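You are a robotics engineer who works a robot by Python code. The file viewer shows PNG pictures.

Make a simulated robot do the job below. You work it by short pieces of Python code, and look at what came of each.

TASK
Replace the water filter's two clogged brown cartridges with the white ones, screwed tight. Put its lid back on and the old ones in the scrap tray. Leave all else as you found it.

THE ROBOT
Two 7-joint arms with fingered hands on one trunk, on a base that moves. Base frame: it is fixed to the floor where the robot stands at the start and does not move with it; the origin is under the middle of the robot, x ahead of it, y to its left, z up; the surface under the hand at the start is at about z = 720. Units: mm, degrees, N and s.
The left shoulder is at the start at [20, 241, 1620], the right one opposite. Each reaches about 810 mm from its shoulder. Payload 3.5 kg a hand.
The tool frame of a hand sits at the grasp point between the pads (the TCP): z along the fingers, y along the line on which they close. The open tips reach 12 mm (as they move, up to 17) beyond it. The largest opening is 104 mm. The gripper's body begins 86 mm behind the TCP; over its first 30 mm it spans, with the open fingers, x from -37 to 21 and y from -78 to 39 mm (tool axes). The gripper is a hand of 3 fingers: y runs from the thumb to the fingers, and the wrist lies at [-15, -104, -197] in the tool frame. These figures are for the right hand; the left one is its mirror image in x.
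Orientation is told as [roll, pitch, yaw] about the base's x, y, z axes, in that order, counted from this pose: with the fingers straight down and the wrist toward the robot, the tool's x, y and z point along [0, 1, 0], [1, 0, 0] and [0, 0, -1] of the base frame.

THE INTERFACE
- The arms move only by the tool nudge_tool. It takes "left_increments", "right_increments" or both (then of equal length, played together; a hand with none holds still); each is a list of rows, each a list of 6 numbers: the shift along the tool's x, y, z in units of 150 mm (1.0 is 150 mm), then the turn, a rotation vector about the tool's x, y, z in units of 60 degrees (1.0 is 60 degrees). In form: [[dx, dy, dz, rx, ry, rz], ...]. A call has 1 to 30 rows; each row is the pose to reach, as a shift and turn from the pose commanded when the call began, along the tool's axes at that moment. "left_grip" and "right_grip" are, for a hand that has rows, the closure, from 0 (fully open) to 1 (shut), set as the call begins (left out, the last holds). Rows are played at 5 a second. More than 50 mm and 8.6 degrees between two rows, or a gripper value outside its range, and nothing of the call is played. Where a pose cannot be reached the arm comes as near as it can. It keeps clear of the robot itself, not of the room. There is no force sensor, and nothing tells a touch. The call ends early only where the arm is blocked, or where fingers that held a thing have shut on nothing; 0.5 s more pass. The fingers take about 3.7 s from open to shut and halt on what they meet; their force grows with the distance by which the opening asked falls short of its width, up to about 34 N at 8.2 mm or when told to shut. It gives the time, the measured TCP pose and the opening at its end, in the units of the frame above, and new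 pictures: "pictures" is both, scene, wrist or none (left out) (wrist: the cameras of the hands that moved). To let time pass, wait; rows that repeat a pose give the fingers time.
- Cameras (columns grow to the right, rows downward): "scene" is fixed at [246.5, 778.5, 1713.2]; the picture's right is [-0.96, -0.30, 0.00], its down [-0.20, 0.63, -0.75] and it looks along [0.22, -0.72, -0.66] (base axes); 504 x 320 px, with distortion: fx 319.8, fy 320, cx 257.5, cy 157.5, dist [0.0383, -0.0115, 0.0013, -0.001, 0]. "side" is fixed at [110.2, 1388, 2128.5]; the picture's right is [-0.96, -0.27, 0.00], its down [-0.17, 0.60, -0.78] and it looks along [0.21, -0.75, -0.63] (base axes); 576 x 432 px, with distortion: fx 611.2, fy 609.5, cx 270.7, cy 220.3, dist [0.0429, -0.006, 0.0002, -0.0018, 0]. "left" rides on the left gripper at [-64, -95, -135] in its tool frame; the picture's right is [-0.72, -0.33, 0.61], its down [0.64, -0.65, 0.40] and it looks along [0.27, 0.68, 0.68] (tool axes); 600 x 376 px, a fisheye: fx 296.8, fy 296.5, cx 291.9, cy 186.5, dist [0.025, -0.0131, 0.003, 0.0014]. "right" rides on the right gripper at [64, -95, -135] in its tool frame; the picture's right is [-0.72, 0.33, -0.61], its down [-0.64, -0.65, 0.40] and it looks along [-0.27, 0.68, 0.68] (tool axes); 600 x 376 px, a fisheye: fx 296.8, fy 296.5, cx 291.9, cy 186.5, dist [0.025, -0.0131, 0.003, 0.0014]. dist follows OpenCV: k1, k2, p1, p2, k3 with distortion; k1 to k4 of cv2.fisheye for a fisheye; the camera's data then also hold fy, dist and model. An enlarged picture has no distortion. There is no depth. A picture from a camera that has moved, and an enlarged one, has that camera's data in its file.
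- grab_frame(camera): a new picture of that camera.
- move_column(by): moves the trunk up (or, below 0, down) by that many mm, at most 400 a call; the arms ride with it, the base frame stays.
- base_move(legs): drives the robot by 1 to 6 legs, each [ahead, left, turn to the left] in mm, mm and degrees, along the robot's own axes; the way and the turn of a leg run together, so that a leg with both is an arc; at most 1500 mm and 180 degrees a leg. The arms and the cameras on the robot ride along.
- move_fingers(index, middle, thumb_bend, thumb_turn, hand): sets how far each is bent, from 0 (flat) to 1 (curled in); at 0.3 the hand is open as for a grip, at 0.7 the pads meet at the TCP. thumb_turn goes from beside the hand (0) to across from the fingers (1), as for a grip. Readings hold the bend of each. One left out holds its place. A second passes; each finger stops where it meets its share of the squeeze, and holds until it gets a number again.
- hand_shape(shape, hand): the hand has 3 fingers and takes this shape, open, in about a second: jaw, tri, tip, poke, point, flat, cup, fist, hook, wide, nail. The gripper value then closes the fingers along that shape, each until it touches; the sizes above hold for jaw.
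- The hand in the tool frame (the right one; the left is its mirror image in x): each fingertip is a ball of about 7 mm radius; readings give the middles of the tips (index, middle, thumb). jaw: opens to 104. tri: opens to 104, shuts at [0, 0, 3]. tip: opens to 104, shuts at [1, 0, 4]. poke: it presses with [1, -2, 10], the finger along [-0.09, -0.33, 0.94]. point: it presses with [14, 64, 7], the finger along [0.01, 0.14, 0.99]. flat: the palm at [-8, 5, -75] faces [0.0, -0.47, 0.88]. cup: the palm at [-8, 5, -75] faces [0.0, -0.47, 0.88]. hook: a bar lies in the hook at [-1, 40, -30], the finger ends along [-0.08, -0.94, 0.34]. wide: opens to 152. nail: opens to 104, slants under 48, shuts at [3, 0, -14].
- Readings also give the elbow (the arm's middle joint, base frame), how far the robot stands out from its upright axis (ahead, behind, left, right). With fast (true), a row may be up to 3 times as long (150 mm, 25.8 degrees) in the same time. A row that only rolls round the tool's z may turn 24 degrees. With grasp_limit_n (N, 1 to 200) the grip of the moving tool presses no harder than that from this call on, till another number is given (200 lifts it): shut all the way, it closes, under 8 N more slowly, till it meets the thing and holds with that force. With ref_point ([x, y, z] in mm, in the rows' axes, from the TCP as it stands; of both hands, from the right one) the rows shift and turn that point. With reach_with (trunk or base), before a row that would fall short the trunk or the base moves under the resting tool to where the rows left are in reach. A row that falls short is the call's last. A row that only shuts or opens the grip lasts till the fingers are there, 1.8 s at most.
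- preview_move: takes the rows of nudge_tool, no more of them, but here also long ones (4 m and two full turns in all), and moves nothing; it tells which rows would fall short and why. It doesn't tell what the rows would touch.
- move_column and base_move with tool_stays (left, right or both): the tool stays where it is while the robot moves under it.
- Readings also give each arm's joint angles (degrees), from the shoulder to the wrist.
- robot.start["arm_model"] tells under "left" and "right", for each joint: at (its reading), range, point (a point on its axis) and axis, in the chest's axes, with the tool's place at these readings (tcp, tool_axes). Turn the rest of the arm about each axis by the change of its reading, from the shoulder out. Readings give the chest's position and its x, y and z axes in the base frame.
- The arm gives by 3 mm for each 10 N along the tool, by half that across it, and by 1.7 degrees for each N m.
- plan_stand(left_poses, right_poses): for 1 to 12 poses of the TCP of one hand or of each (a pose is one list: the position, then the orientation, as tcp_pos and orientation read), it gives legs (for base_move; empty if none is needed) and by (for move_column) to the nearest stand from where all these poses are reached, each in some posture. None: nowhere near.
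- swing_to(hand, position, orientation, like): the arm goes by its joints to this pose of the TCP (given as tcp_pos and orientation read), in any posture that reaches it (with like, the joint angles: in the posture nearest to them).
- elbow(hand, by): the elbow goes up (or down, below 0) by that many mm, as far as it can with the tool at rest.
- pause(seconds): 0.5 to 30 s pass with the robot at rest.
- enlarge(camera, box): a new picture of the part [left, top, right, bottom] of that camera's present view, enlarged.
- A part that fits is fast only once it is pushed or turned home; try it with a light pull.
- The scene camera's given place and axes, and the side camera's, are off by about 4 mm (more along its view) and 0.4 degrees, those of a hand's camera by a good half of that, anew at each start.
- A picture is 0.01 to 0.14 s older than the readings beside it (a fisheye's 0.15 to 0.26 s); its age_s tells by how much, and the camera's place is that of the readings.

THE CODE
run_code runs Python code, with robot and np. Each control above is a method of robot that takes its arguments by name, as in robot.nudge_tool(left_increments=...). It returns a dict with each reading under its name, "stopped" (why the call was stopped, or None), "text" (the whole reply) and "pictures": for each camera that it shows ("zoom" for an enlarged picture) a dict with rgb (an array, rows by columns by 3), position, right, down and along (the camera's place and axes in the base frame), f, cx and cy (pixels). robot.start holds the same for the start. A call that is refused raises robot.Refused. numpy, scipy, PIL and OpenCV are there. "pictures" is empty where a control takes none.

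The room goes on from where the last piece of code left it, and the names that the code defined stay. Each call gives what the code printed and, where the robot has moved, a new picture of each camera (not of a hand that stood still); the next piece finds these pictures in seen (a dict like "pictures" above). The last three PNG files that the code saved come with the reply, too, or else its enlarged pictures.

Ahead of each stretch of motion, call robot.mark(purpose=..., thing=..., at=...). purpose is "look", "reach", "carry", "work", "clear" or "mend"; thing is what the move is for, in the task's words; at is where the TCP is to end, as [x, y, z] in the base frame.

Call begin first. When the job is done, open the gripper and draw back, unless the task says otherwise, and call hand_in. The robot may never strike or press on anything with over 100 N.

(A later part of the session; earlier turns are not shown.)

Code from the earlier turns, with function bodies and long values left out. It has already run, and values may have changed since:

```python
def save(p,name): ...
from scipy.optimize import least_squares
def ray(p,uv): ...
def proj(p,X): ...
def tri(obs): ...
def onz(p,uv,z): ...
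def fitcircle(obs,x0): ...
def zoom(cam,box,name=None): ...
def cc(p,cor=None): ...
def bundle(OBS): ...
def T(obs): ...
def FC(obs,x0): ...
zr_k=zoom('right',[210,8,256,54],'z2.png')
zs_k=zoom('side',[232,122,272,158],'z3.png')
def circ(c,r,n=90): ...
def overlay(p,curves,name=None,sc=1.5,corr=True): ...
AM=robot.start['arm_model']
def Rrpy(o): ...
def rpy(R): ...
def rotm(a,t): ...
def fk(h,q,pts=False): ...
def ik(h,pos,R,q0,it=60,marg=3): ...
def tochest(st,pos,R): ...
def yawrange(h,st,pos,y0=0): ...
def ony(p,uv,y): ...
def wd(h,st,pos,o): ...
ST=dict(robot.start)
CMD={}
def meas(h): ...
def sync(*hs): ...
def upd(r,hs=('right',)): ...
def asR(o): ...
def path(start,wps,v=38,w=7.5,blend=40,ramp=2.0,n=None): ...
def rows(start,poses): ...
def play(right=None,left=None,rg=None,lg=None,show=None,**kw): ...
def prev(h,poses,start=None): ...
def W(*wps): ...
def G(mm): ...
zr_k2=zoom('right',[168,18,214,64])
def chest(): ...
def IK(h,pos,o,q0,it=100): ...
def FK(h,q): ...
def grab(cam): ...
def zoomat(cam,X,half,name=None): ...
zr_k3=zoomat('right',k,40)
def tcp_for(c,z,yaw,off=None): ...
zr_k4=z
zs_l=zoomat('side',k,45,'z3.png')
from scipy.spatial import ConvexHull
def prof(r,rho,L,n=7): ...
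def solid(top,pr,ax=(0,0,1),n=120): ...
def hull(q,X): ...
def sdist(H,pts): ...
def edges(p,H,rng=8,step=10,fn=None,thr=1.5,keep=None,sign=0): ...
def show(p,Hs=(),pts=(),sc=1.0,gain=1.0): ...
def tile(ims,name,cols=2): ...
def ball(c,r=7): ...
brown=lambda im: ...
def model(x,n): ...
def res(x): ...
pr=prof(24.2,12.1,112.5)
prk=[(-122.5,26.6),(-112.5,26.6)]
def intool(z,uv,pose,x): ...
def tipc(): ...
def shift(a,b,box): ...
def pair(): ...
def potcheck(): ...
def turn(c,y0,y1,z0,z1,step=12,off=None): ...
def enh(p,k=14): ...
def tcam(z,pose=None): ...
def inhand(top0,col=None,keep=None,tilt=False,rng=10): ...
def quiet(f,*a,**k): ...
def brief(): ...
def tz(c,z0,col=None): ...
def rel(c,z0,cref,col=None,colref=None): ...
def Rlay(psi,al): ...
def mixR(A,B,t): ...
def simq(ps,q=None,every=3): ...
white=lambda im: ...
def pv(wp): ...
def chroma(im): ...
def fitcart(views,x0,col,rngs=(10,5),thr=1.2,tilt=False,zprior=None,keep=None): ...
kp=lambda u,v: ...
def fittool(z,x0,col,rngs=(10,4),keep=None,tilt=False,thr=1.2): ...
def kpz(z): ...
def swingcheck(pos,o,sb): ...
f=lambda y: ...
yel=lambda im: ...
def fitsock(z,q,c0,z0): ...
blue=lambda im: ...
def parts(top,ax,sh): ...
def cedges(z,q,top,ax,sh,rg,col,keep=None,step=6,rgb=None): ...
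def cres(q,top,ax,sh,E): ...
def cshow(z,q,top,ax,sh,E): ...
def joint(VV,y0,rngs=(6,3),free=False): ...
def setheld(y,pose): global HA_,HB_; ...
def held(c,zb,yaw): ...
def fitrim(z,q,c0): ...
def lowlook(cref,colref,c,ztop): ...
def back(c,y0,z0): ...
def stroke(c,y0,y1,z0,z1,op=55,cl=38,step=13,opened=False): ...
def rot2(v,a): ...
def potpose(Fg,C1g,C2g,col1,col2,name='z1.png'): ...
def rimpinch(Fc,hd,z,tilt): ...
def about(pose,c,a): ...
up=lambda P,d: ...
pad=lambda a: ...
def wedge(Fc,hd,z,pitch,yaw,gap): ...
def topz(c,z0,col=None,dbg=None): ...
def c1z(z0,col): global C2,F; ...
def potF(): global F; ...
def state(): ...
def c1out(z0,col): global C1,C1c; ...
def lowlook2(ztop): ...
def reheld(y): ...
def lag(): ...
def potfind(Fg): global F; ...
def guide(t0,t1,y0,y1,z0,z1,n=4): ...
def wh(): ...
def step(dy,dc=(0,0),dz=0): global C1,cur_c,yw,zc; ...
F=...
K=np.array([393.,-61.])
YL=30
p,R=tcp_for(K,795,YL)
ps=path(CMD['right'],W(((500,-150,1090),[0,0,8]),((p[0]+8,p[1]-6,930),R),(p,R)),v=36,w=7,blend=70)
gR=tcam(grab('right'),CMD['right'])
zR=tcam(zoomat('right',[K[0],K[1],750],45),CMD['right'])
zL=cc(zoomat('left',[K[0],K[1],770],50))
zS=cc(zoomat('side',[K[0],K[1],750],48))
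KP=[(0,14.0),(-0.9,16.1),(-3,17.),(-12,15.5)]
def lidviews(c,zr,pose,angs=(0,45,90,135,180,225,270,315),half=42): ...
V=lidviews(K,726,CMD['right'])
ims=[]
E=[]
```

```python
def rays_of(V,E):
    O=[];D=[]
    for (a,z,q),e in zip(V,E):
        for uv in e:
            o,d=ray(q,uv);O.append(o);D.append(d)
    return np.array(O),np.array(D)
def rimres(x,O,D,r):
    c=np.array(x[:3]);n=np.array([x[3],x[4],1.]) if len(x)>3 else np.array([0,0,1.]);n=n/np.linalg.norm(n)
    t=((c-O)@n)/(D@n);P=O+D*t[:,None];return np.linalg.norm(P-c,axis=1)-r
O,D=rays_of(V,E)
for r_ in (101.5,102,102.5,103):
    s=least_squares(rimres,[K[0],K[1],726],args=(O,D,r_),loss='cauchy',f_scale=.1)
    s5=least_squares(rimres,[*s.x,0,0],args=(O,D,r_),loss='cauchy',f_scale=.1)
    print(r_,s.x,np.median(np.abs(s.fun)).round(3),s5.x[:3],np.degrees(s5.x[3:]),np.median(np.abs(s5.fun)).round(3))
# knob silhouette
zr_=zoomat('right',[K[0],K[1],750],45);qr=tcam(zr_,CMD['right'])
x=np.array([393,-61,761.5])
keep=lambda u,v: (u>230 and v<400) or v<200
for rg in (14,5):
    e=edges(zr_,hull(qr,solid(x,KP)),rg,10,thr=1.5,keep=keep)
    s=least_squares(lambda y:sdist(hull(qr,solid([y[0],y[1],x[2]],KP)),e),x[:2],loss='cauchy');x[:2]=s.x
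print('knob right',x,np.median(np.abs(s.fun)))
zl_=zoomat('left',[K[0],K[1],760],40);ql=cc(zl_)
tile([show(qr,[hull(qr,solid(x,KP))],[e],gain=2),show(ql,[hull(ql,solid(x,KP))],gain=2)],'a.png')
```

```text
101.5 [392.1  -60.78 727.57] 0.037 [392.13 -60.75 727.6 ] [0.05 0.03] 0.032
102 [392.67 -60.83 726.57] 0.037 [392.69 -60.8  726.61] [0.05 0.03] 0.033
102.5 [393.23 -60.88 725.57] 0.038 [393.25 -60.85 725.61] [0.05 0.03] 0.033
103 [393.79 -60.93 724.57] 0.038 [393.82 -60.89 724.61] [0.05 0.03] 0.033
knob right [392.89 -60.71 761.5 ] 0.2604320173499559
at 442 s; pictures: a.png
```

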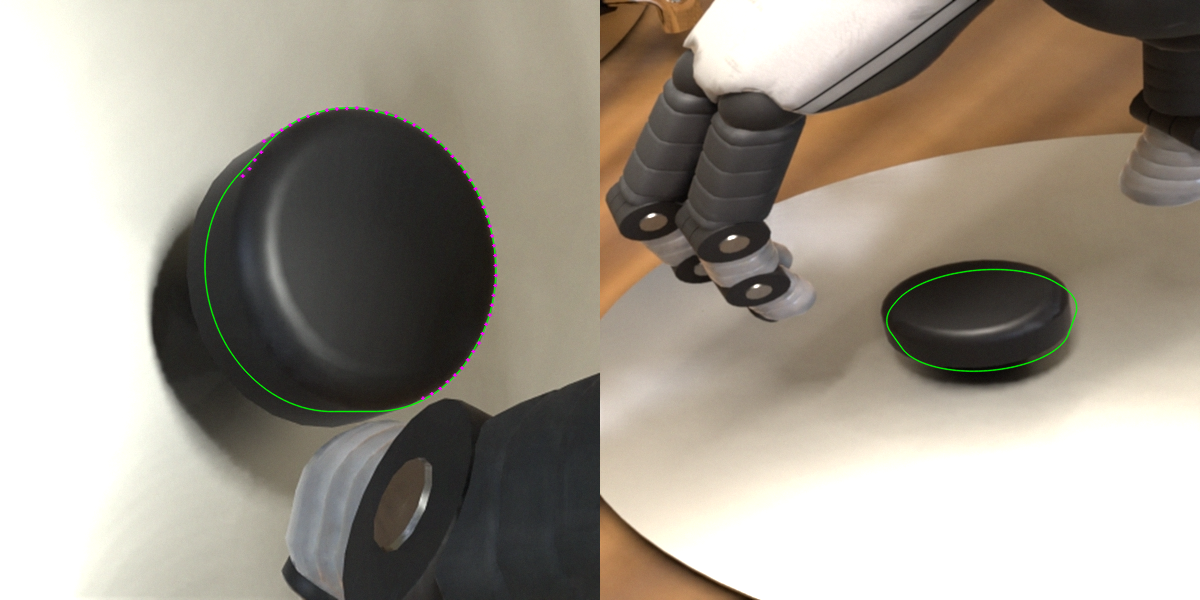

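```python
K2=np.array([392.7,-60.8]);OFFK=np.array([-2.6,0.2,0])
p,R=tcp_for(K2,758.0,YL,OFFK)
robot.mark(purpose='reach',thing='lid',at=[float(a) for a in p])
ps=path(CMD['right'],W((p,R)),v=14,ramp=1.5)
r=play(right=ps,rg=G(45))
r=play(right=[ps[-1]]*3,rg=G(27))
brief()
KP=[(0,14.0),(-0.9,16.1),(-3,17.),(-13,17)]
def lidtool(x0=(-2.6,0.2,31.4,0,0),name=None):
    # lid rim pose in a frame: tool at origin, fingers down, yaw 0  (x=tool y, y=tool x, z=-tool z)
    pose=(np.zeros(3),Rrpy([0,0,0]));c=np.array([x0[1],x0[0],-x0[2]])
    V=lidviews(c,c[2],pose,angs=(15,45,75,105,135,165,245),half=42);E=[];ims=[]
    for a,z,q in V:
        Xc=circ(c,102,720);ok=((Xc-q['position'])@q['along'])>30;H=proj(q,Xc[ok]);H=H[ConvexHull(H).vertices]
        e=edges(z,H,40,14,thr=2);E.append(e);ims.append(show(q,[H],[e] if len(e) else [],sc=0.6))
    O,D=rays_of(V,E);x=[*c,0,0]
    for fs in (2,.5,.1): s=least_squares(rimres,x,args=(O,D,102),loss='cauchy',f_scale=fs);x=s.x
    if name: tile(ims,name,4)
    print('lid rim centre in tool x,y,z',np.round([x[1],x[0],-x[2]],2),'normal tilt toward tool y, x (deg)',np.degrees(x[3:]).round(2),'res',np.median(np.abs(s.fun)).round(3),len(O))
    return x
xl=lidtool(name='a.png')
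z=zoomat('right',[K2[0],K2[1],756],60);z2=zoomat('left',[K2[0],K2[1],760],35)
tile([show(z,gain=2),show(z2,gain=2)],'b.png')
```

```text
t 443.8 stopped: None chest [106.0, -57.3, 1280.4]
  right [391.3, -58.6, 759.0] [-0.1, 0.1, 29.9] open 44.1 q [60.7, 18.6, -124.3, 104.6, 0.2, -64.8, 103.0] elb [386.5, -349.9, 1103.4]
   err right [0.07 0.05 1.  ] [-0.14  0.04 -0.1 ]
t 445.5 stopped: None chest [106.1, -57.4, 1280.4]
  right [391.7, -58.9, 759.3] [-0.1, 0.0, 29.9] open 28.4 q [60.8, 18.7, -124.3, 104.7, 0.1, -64.9, 103.0] elb [385.5, -350.8, 1103.0]
   err right [ 0.47 -0.25  1.3 ] [-0.09 -0.05 -0.1 ]
t 445.5 err [ 0.47 -0.25  1.3 ] [-0.09 -0.05 -0.1 ] open 28.4 tips [[6.0, 20.8, 4.4], [-11.6, 20.4, 3.1], [-1.1, -21.0, 2.8]]
lid rim centre in tool x,y,z [-2.87  1.26 31.95] normal tilt toward tool y, x (deg) [0.1  0.04] res 0.025 288
at 446 s; pictures: scene, right, side, a.png, b.png
```

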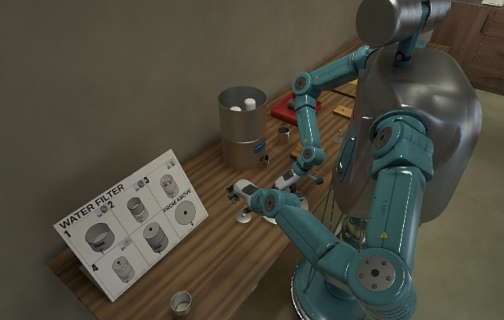

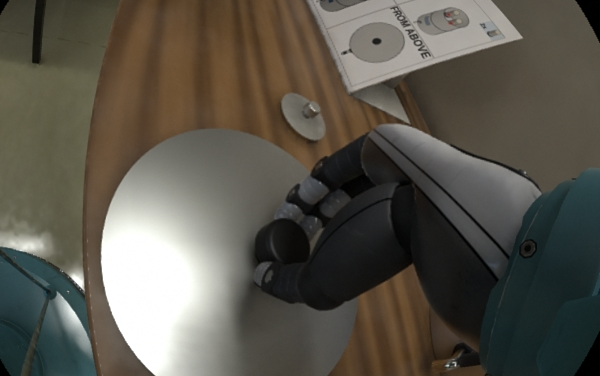

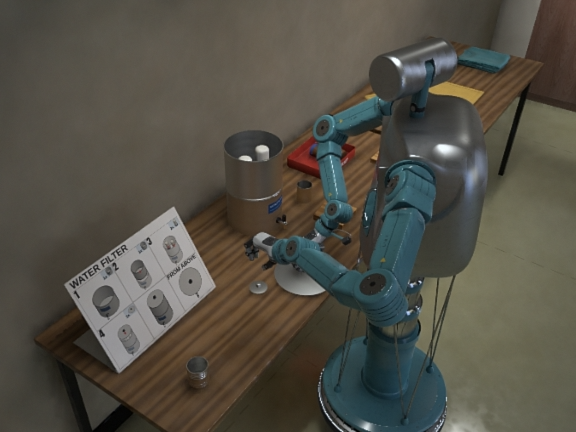

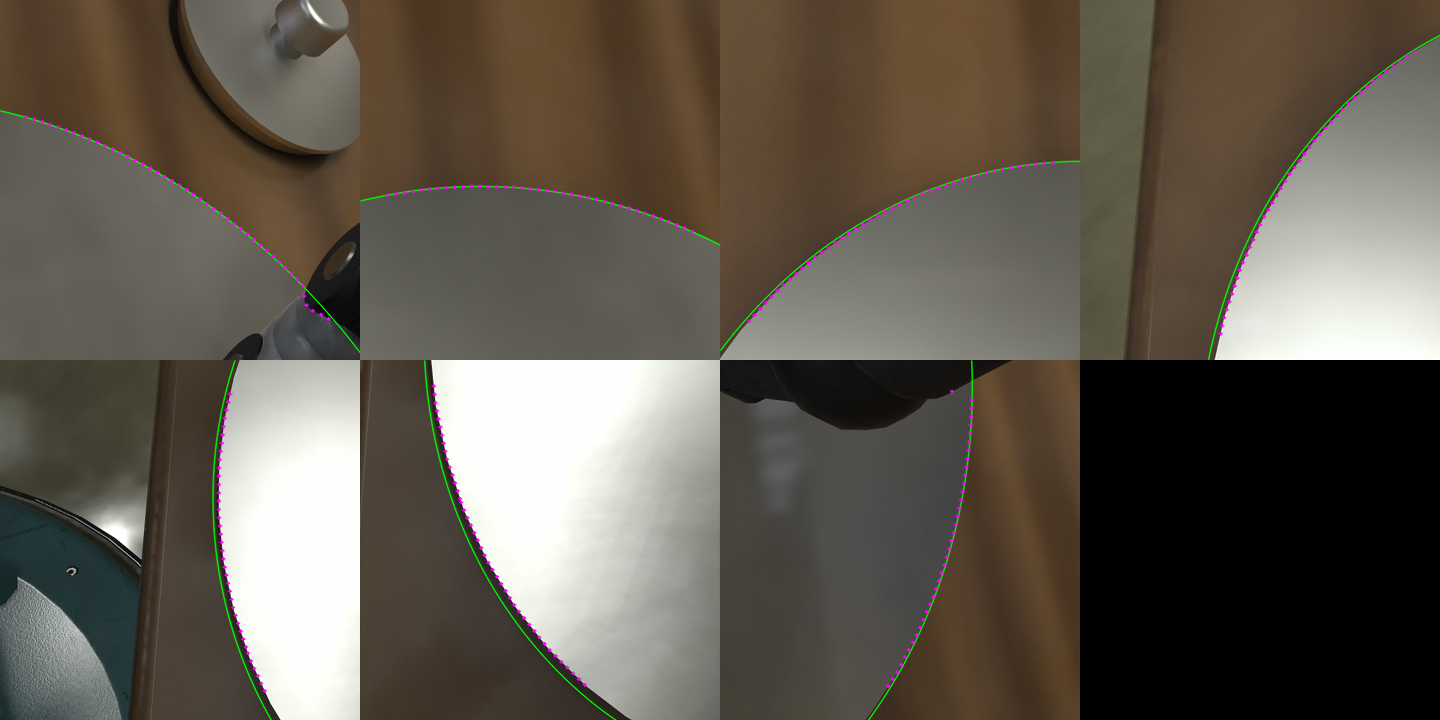

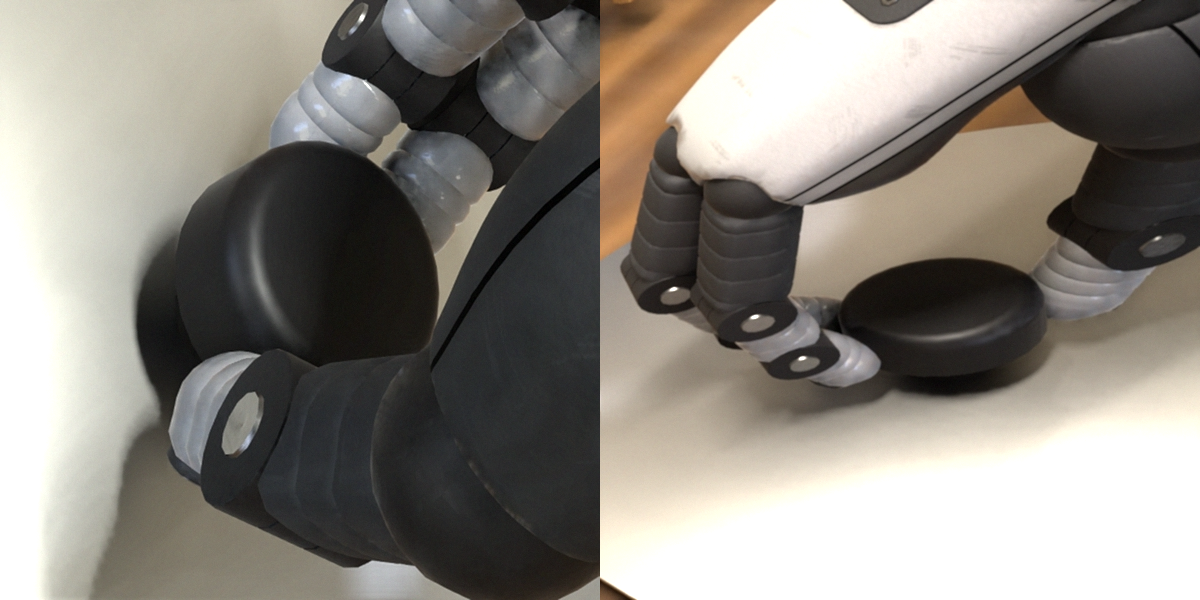

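```python
robot.mark(purpose='carry',thing='lid',at=[float(F[0]),float(F[1]),1071.])
p0,R=CMD['right']
ps=path(CMD['right'],W((p0+[0,0,45],R)),v=14,ramp=1.5)
r=play(right=ps)
brief()
xl=lidtool(name='a.png')
z=zoomat('right',[K2[0],K2[1],800],60);z2=zoomat('left',[K2[0],K2[1],800],35)
tile([show(z,gain=2),show(z2,gain=2)],'b.png')
```

```text
t 446.9 stopped: None chest [106.3, -57.2, 1280.1]
  right [392.0, -58.8, 802.5] [0.0, 0.1, 29.9] open 25.3 q [65.4, 20.7, -122.6, 113.8, 4.5, -70.0, 100.8] elb [404.2, -357.6, 1124.3]
   err right [ 0.77 -0.15 -0.5 ] [-0.05  0.09 -0.1 ]
t 446.9 err [ 0.77 -0.15 -0.5 ] [-0.05  0.09 -0.1 ] open 25.3 tips [[6.0, 20.8, 4.4], [-10.7, 20.7, 3.4], [-1.1, -21.0, 2.8]]
lid rim centre in tool x,y,z [-5.08 -1.99 50.58] normal tilt toward tool y, x (deg) [-13.39  -6.63] res 0.093 120
at 447 s; pictures: scene, right, side, a.png, b.png
```

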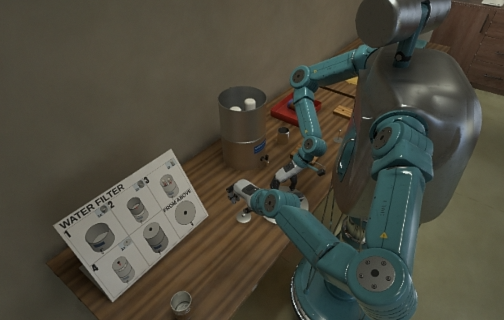

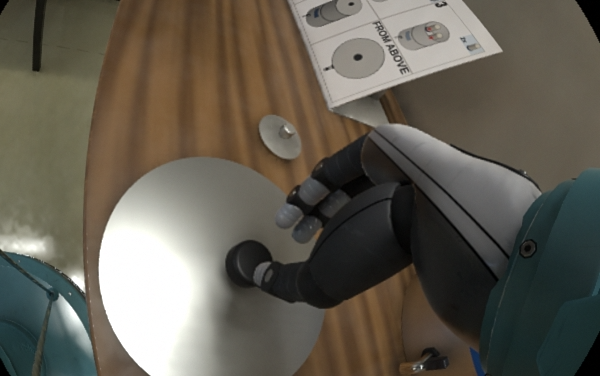

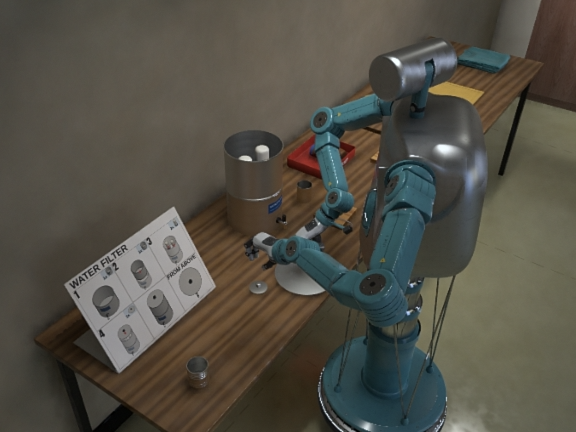

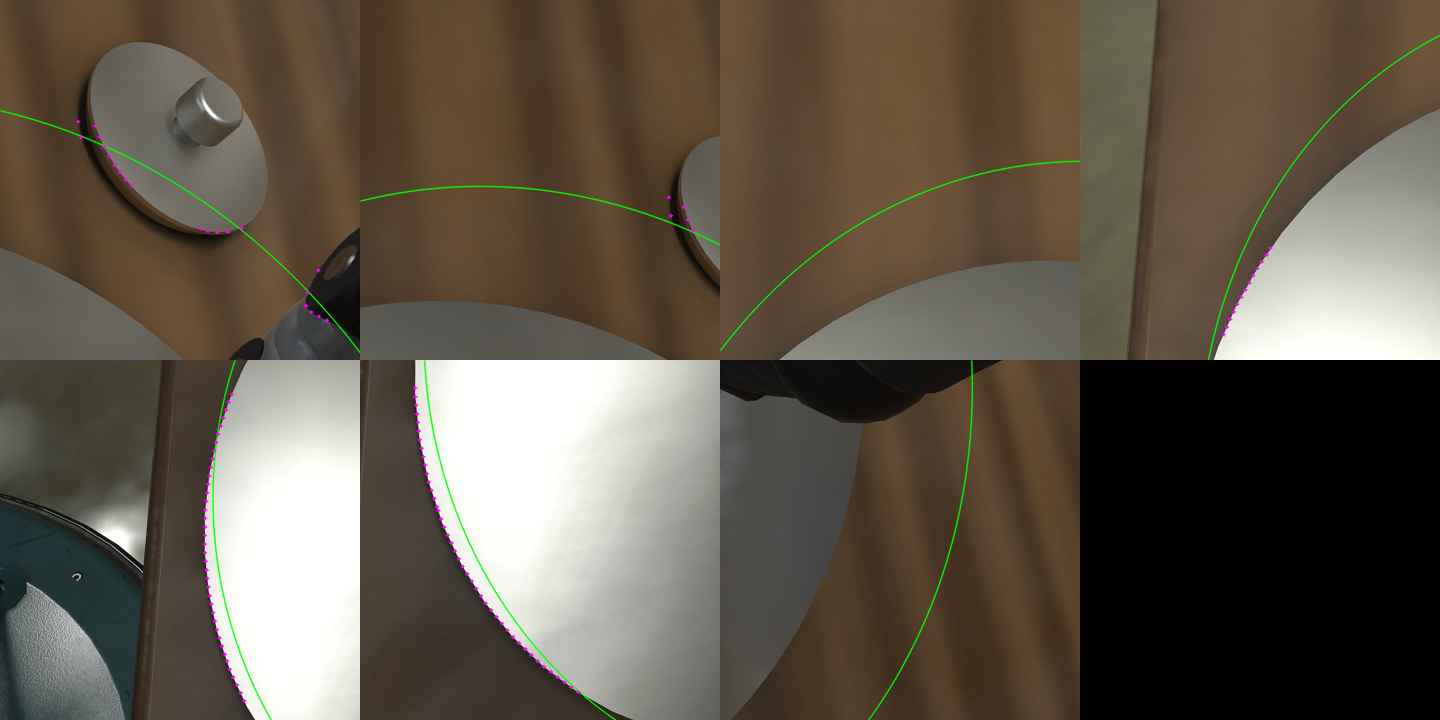

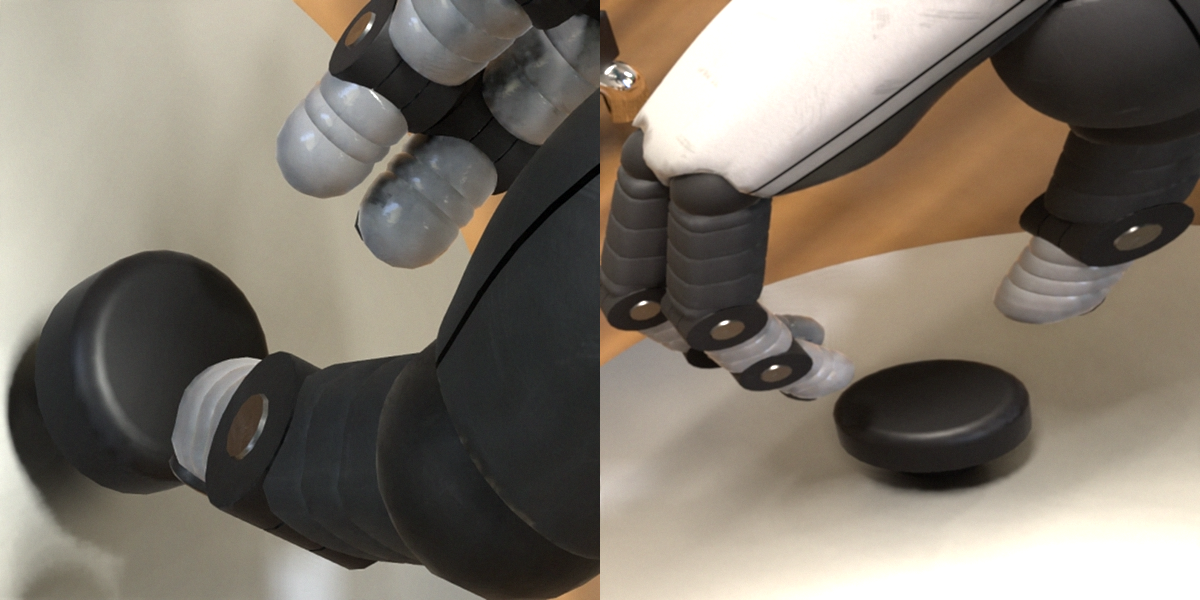

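```python
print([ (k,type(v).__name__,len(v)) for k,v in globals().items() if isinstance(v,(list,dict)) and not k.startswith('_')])
xl=lidtool(x0=(-2.6,1.2,76,0,0),name='a.png')
p0,R=CMD['right'];print('lid',p0+R@np.array([xl[1],xl[0],-xl[2]]))
print(ST['text'])
pose=(np.zeros(3),Rrpy([0,0,0]))
z=zoom('right',[215,175,345,305]);q=tcam(z,pose)
def sph(c,r):
    u=np.random.RandomState(0).normal(size=(1500,3));u/=np.linalg.norm(u,axis=1)[:,None];return np.array(c)+r*u
T=np.array(ST['right_fingertips']);Tw=T@pose[1].T
Hs=[hull(q,sph(t,7)) for t in Tw]+[hull(q,solid([xl[0],xl[1],xl[2]+35.3],KP))]
z2=zoomat('left',[K2[0],K2[1],785],35);q2=cc(z2)
Hs2=[hull(q2,sph(p0+R@t,7)) for t in T]+[hull(q2,solid(p0+R@np.array([xl[1],xl[0],-xl[2]-35.3]),KP))]
tile([show(q,Hs,gain=2,sc=1.4),show(q2,Hs2,gain=2,sc=1.4)],'b.png')
```

```text
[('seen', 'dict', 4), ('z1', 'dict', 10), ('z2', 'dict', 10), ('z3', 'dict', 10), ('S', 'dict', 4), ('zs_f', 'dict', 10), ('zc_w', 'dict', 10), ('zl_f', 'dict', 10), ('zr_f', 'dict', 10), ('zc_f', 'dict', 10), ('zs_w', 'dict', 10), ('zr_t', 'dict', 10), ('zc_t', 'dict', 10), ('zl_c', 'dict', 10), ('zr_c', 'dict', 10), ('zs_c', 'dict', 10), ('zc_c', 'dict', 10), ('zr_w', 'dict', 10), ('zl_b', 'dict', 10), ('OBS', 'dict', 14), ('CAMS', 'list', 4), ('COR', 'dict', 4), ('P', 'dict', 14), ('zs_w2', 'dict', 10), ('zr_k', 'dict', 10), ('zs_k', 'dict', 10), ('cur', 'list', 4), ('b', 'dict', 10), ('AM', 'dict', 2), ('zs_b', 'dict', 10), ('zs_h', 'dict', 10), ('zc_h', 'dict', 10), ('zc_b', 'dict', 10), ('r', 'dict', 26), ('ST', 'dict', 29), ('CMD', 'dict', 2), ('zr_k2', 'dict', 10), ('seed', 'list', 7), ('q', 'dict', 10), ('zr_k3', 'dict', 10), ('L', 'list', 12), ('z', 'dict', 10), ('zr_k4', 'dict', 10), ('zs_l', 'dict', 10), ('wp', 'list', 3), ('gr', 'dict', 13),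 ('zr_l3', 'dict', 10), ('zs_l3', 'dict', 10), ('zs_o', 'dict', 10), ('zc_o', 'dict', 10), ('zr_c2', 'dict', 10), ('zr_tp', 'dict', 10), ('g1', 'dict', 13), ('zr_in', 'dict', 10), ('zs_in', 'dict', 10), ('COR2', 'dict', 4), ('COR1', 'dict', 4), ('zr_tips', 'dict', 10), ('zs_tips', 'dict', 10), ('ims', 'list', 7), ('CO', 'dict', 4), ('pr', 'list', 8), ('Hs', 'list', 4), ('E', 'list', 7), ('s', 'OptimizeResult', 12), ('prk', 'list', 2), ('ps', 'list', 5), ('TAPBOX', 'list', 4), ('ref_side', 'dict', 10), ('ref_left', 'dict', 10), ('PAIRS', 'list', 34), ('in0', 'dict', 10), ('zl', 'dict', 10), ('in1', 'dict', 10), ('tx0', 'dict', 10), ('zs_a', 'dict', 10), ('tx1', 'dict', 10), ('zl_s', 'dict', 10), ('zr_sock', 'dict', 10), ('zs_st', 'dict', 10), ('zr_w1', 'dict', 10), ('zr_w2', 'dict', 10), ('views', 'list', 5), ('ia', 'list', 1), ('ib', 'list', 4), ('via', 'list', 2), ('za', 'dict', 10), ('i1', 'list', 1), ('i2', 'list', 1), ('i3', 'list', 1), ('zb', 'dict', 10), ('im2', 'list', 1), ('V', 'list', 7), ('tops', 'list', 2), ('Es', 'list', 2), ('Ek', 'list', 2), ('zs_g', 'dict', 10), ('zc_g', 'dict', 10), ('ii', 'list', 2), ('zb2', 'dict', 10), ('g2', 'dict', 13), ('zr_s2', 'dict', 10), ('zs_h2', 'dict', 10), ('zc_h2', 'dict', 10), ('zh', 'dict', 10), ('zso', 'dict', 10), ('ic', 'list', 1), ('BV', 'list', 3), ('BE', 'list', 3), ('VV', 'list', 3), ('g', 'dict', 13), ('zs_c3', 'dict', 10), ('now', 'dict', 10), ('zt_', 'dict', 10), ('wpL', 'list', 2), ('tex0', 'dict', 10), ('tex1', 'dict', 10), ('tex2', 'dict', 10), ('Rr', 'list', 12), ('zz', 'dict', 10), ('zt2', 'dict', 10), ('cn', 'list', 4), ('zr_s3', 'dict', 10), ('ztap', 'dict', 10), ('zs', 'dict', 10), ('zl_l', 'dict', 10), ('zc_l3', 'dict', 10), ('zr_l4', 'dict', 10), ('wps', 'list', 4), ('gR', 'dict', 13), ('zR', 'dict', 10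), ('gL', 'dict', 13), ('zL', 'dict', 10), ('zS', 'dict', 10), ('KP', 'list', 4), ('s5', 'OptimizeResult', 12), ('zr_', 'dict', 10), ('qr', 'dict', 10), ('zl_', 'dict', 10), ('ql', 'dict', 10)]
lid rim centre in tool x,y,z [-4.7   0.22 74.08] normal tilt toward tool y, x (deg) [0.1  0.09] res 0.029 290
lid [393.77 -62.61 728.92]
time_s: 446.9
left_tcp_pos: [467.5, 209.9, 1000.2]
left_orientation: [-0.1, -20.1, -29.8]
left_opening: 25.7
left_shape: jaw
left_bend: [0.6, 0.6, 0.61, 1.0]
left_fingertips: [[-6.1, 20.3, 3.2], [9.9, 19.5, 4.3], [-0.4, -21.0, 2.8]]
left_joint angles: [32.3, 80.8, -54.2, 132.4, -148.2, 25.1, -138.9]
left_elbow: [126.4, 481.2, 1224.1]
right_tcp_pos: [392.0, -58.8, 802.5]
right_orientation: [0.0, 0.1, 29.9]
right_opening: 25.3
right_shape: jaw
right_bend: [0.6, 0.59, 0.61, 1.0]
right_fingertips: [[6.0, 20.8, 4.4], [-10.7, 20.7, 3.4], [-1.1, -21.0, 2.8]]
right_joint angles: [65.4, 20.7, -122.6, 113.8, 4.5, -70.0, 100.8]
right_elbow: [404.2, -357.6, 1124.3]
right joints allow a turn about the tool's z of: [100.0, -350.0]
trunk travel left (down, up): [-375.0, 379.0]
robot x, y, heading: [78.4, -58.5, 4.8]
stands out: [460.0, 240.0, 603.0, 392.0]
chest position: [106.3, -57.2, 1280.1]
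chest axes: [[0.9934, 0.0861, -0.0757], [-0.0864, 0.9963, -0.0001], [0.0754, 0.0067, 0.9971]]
at 447 s; pictures: a.png, b.png
```

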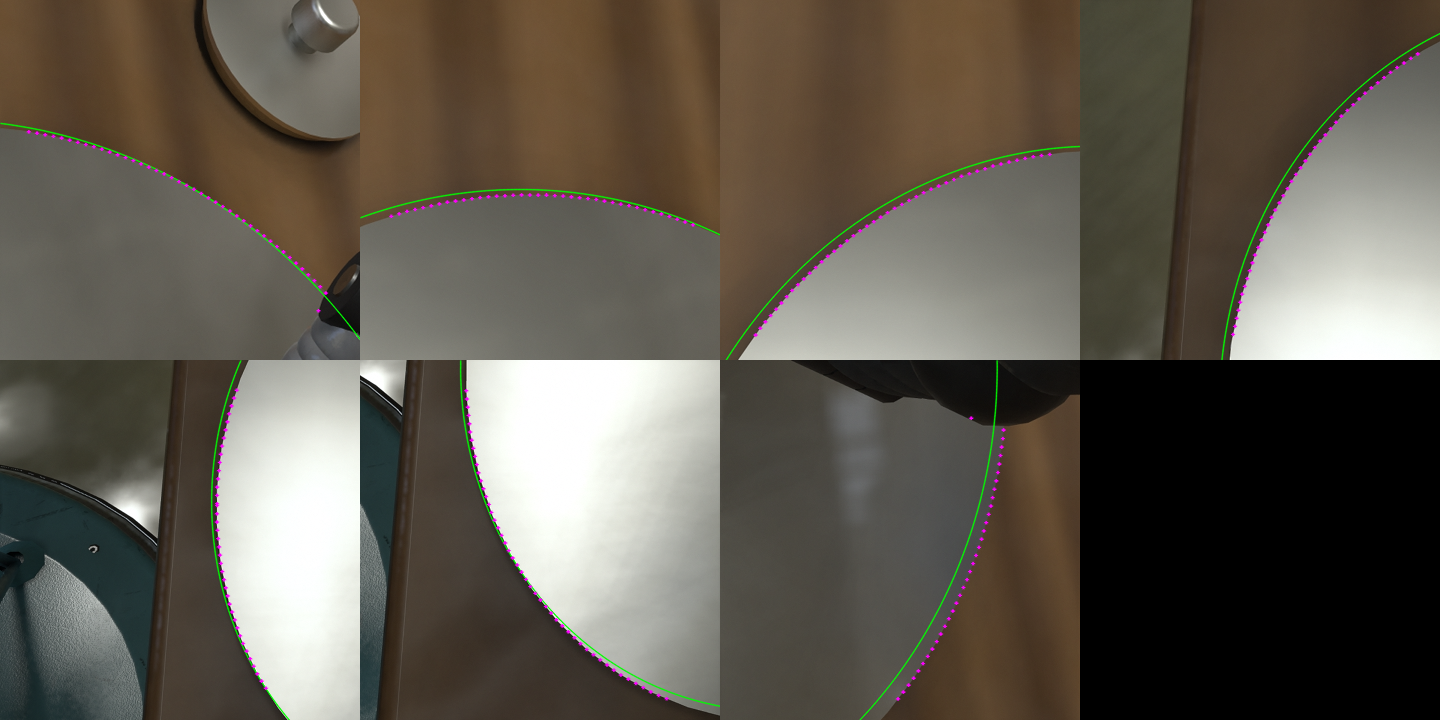

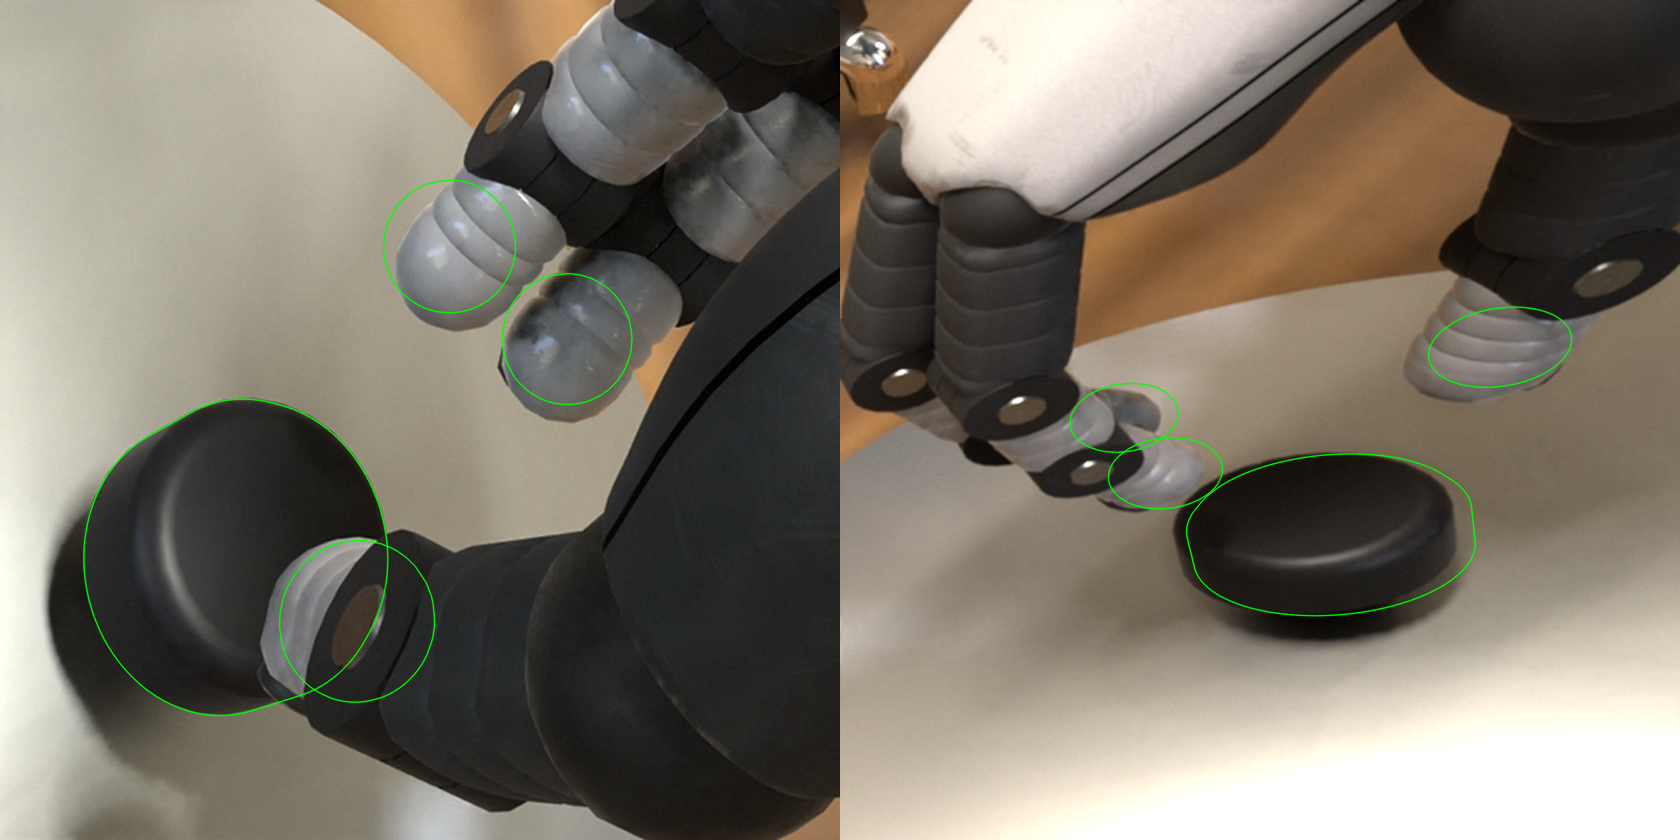

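```python
tile([show(a,gain=2) for a in (zr_k,zr_k2,zr_k3,zr_k4,zs_k,zs_l)],'a.png',3)
print(prk,pr)
zc_=zoomat('scene',[K2[0],K2[1],750],42)
print(AM['right'].keys() if isinstance(AM['right'],dict) else None)
```

```text
[(-122.5, 26.6), (-112.5, 26.6)] [(-112.5, 24.2), (np.float64(-12.1), np.float64(24.2)), (np.float64(-8.9682895542595), np.float64(23.787702498097726)), (np.float64(-6.050000000000001), np.float64(22.57890738579171)), (np.float64(-3.5440079476427755), np.float64(20.655992052357227)), (np.float64(-1.6210926142082922), np.float64(18.150000000000002)), (np.float64(-0.412297501902275), np.float64(15.231710445740504)), (np.float64(0.0), np.float64(12.1))]
dict_keys(['at', 'range', 'point', 'axis', 'slides', 'tcp', 'tool_axes'])
at 447 s; pictures: a.png
```

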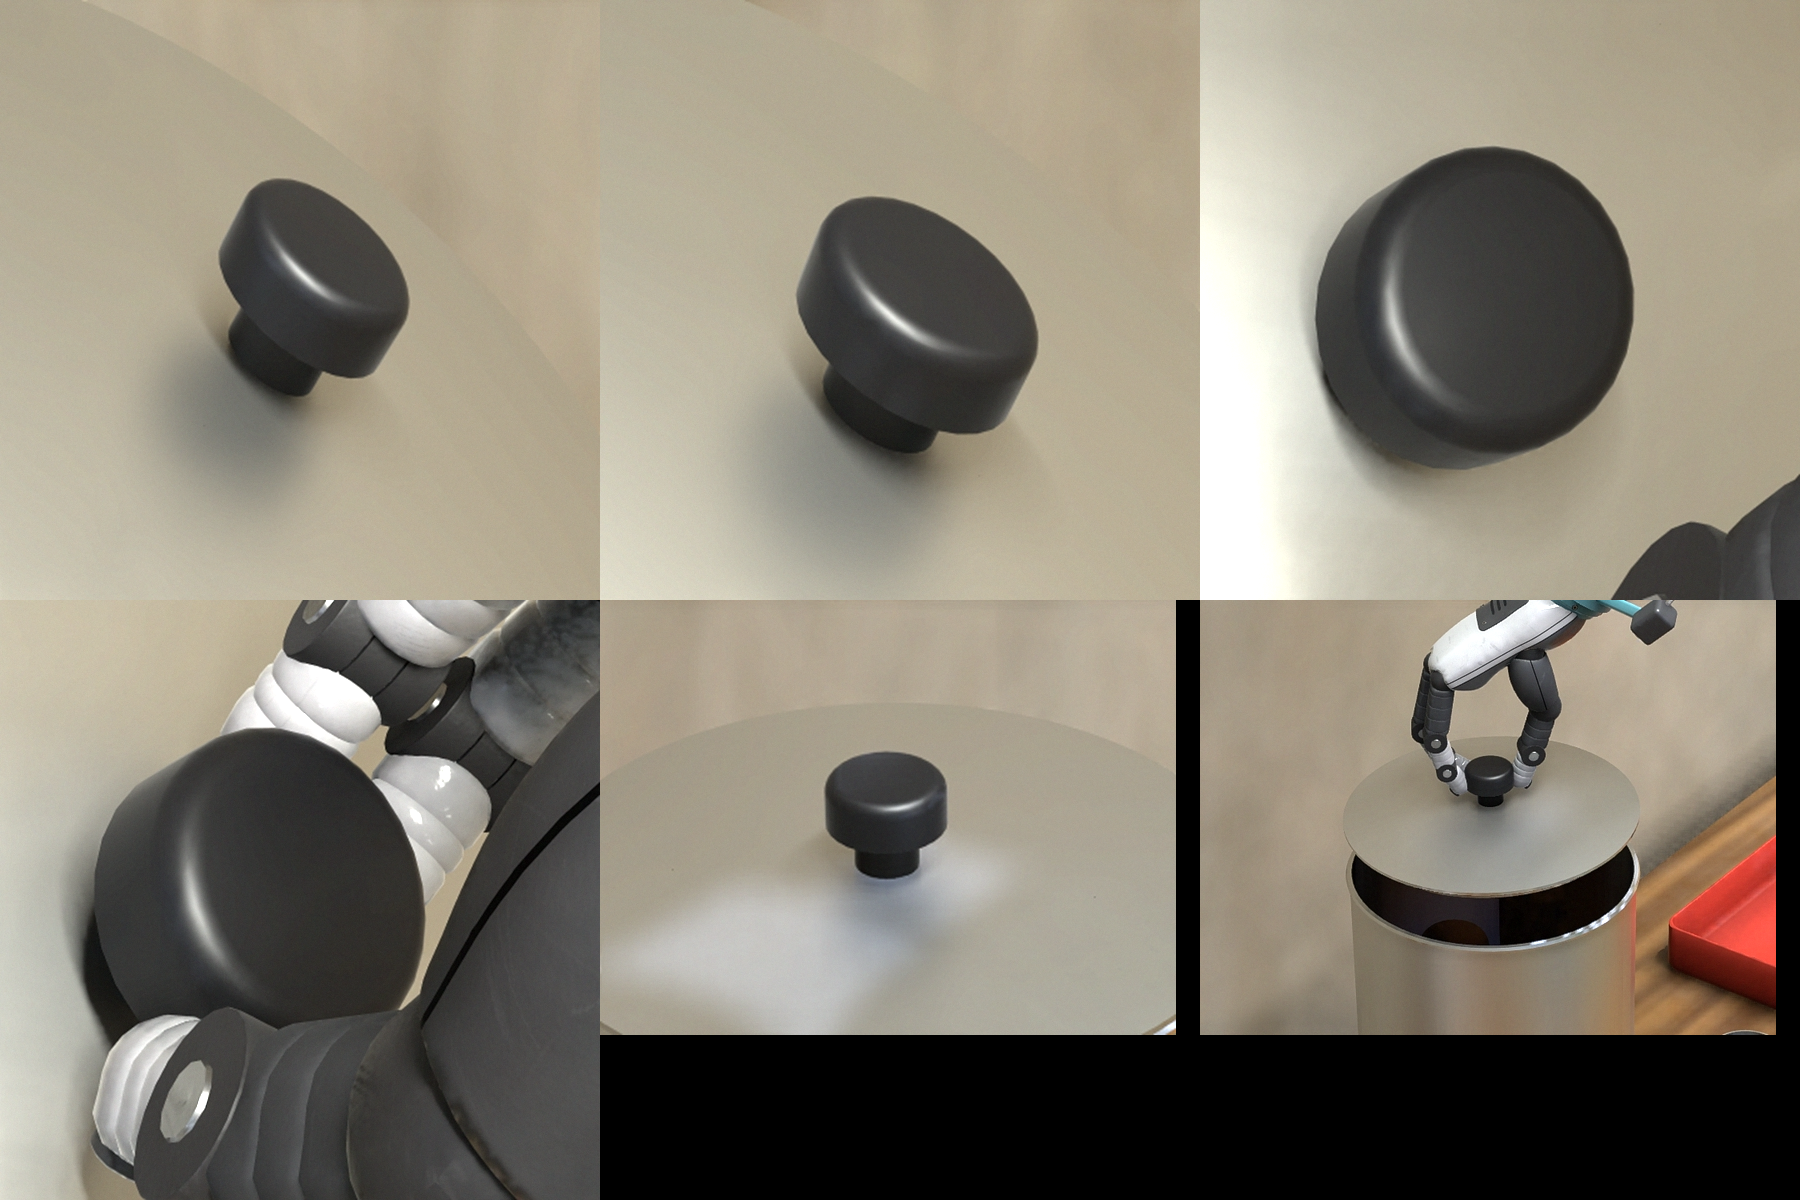

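```python
zl_2=zoomat('left',[K[0],K[1],760],40)
q=cc(zs_k);top=np.array([642.2,-292.4,1074.5])
ims=[]
for zz_,tp in ((zs_k,top),(zr_k,top),(zr_k2,top)):
    q=cc(zz_);x=tp.copy();KP2=[(0,13.5),(-1.0,16.0),(-3.5,17.),(-14,17)]
    for rg in (25,8,4):
        e=edges(zz_,hull(q,solid(x,KP2)),rg,8,thr=2.5)
        s=least_squares(lambda y:sdist(hull(q,solid([y[0],y[1],x[2]],[(0,y[2]-3.5),(-1,y[2]-1),(-3.5,y[2]),(-y[3],y[2])])),e),[x[0],x[1],17,14],loss='cauchy');x[:2]=s.x[:2]
    print(s.x)
    Hs=[hull(q,solid(x,KP2)),proj(q,circ(x-[0,0,26],9)),proj(q,circ(x-[0,0,28],9))]
    ims.append(show(q,Hs,gain=2))
ims+= [show(zl_,gain=1.5),show(zl_2,gain=1.5)]
for zz_ in (zl_,zl_2):
    q=cc(zz_);x=np.array([393,-61,762.])
    for rg in (15,5):
        e=edges(zz_,hull(q,solid(x,KP2)),rg,8,thr=2.5)
        s=least_squares(lambda y:sdist(hull(q,solid([y[0],y[1],x[2]],KP2)),e),x[:2],loss='cauchy');x[:2]=s.x
    print('left',x)
tile(ims,'a.png',3)
```

```text
[ 642.21 -292.65   16.79   13.93]
[ 647.51 -290.79   17.01   14.08]
[ 643.17 -292.34   16.89   13.85]
left [394.78 -64.55 762.  ]
left [394.25 -58.53 762.  ]
at 447 s; pictures: a.png
```

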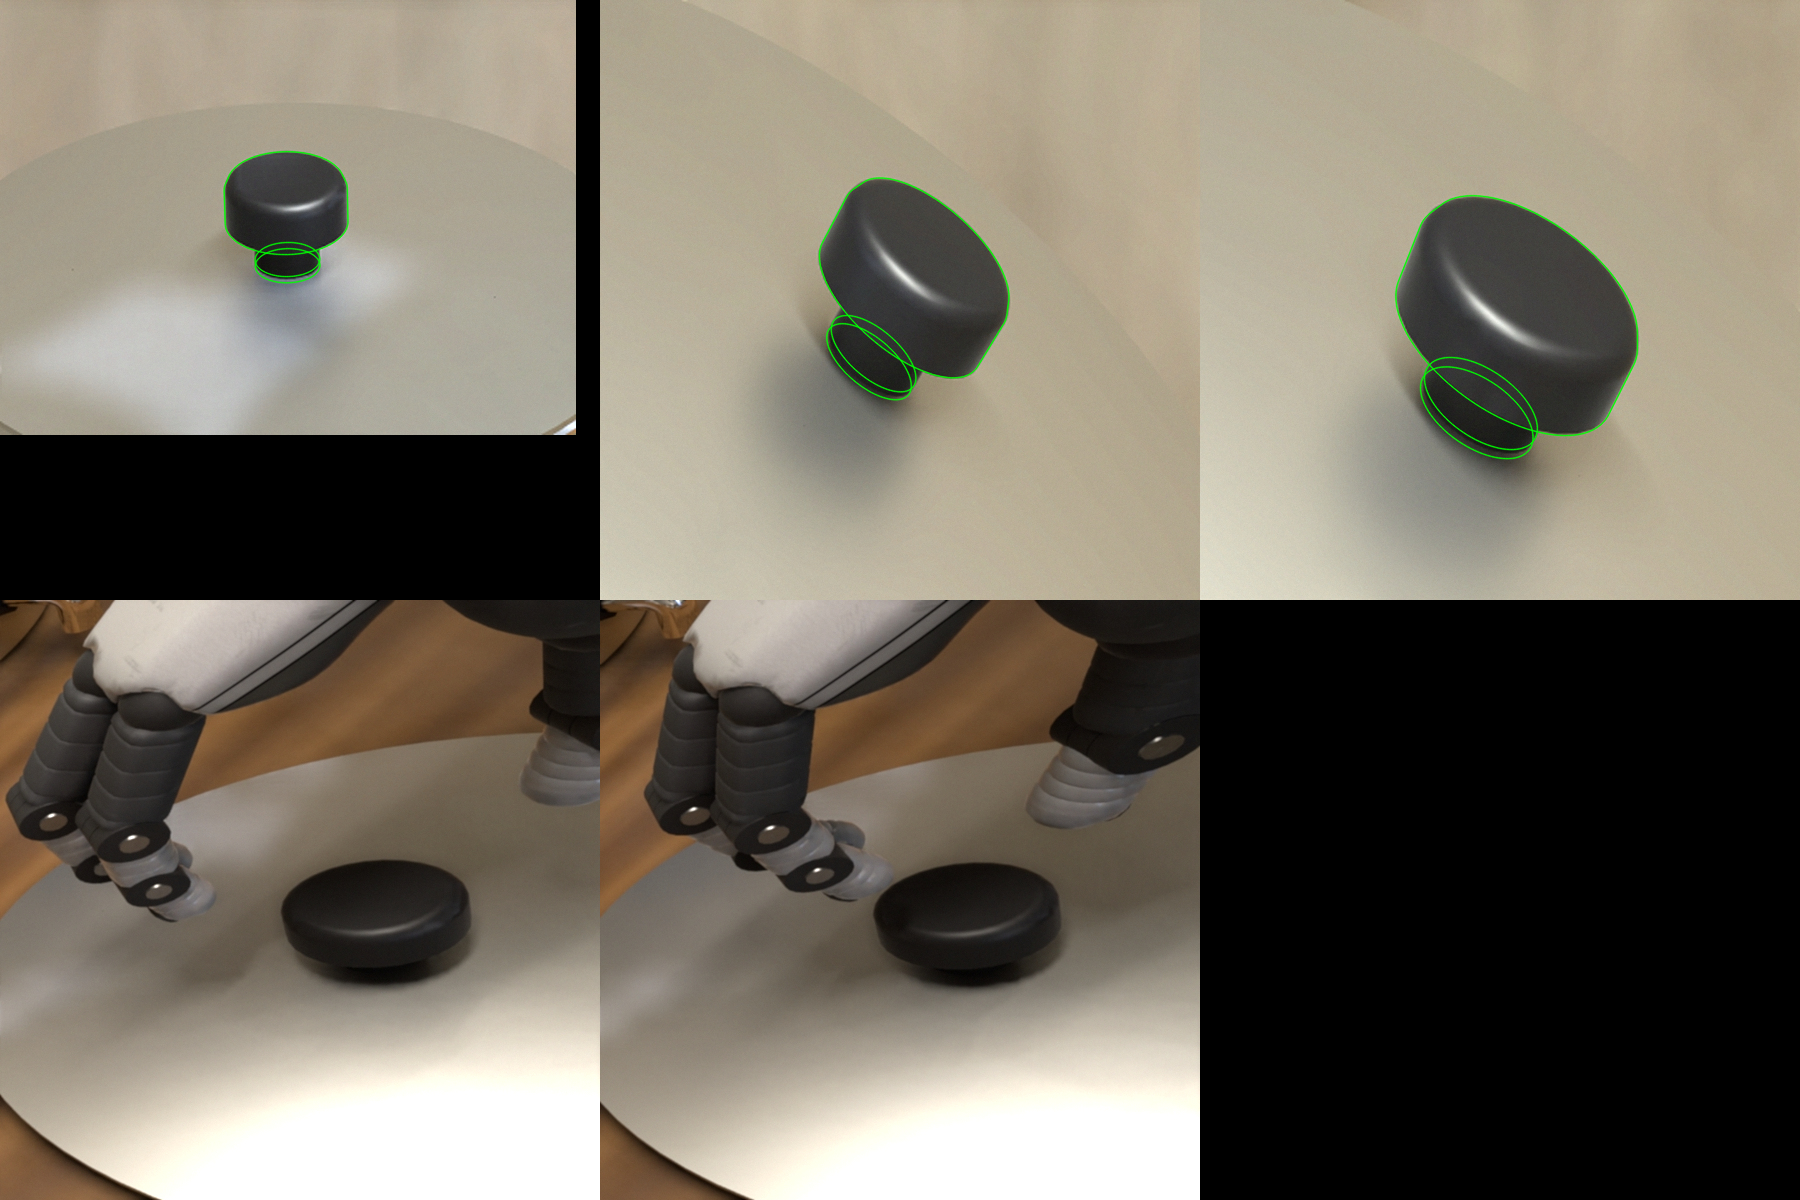

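```python
K2=np.array([393.8,-62.4]);OFFK=np.array([-3.0,1.0,0])
p,R=tcp_for(K2,745.6,YL,OFFK)
robot.mark(purpose='mend',thing='lid',at=[float(a) for a in p])
ps=path(CMD['right'],W((p+[0,0,35],R),(p,R)),v=11,ramp=2,blend=8)
print([round(a[0][2],1) for a in ps])
r=play(right=ps,rg=G(44))
xl=lidtool(x0=(-3,1,19.5,0,0),name='a.png')
brief()
za=zoom('right',[225,185,345,305]);z2=zoomat('left',[K2[0],K2[1],755],35)
tile([show(za,gain=2),show(z2,gain=2)],'b.png')
```

```text
[np.float64(799.8), np.float64(793.4), np.float64(783.9), np.float64(774.3), np.float64(764.8), np.float64(755.2), np.float64(748.8), np.float64(745.6)]
t 449.0 stopped: None chest [105.8, -57.5, 1280.3]
  right [393.0, -60.3, 749.5] [0.0, 0.0, 29.9] open 43.5 q [59.4, 18.5, -124.1, 102.5, -0.9, -63.5, 103.1] elb [380.2, -348.0, 1099.4]
   err right [1.57 0.   3.9 ] [ 0.   0.  -0.1]
lid rim centre in tool x,y,z [-3.09 -0.46 21.89] normal tilt toward tool y, x (deg) [0.2  0.07] res 0.024 283
t 449.0 err [1.57 0.   3.9 ] [ 0.   0.  -0.1] open 43.5 tips [[5.0, 28.9, 4.0], [-11.3, 28.4, 4.0], [0.0, -29.9, 2.7]]
at 449 s; pictures: scene, right, side, a.png, b.png
```

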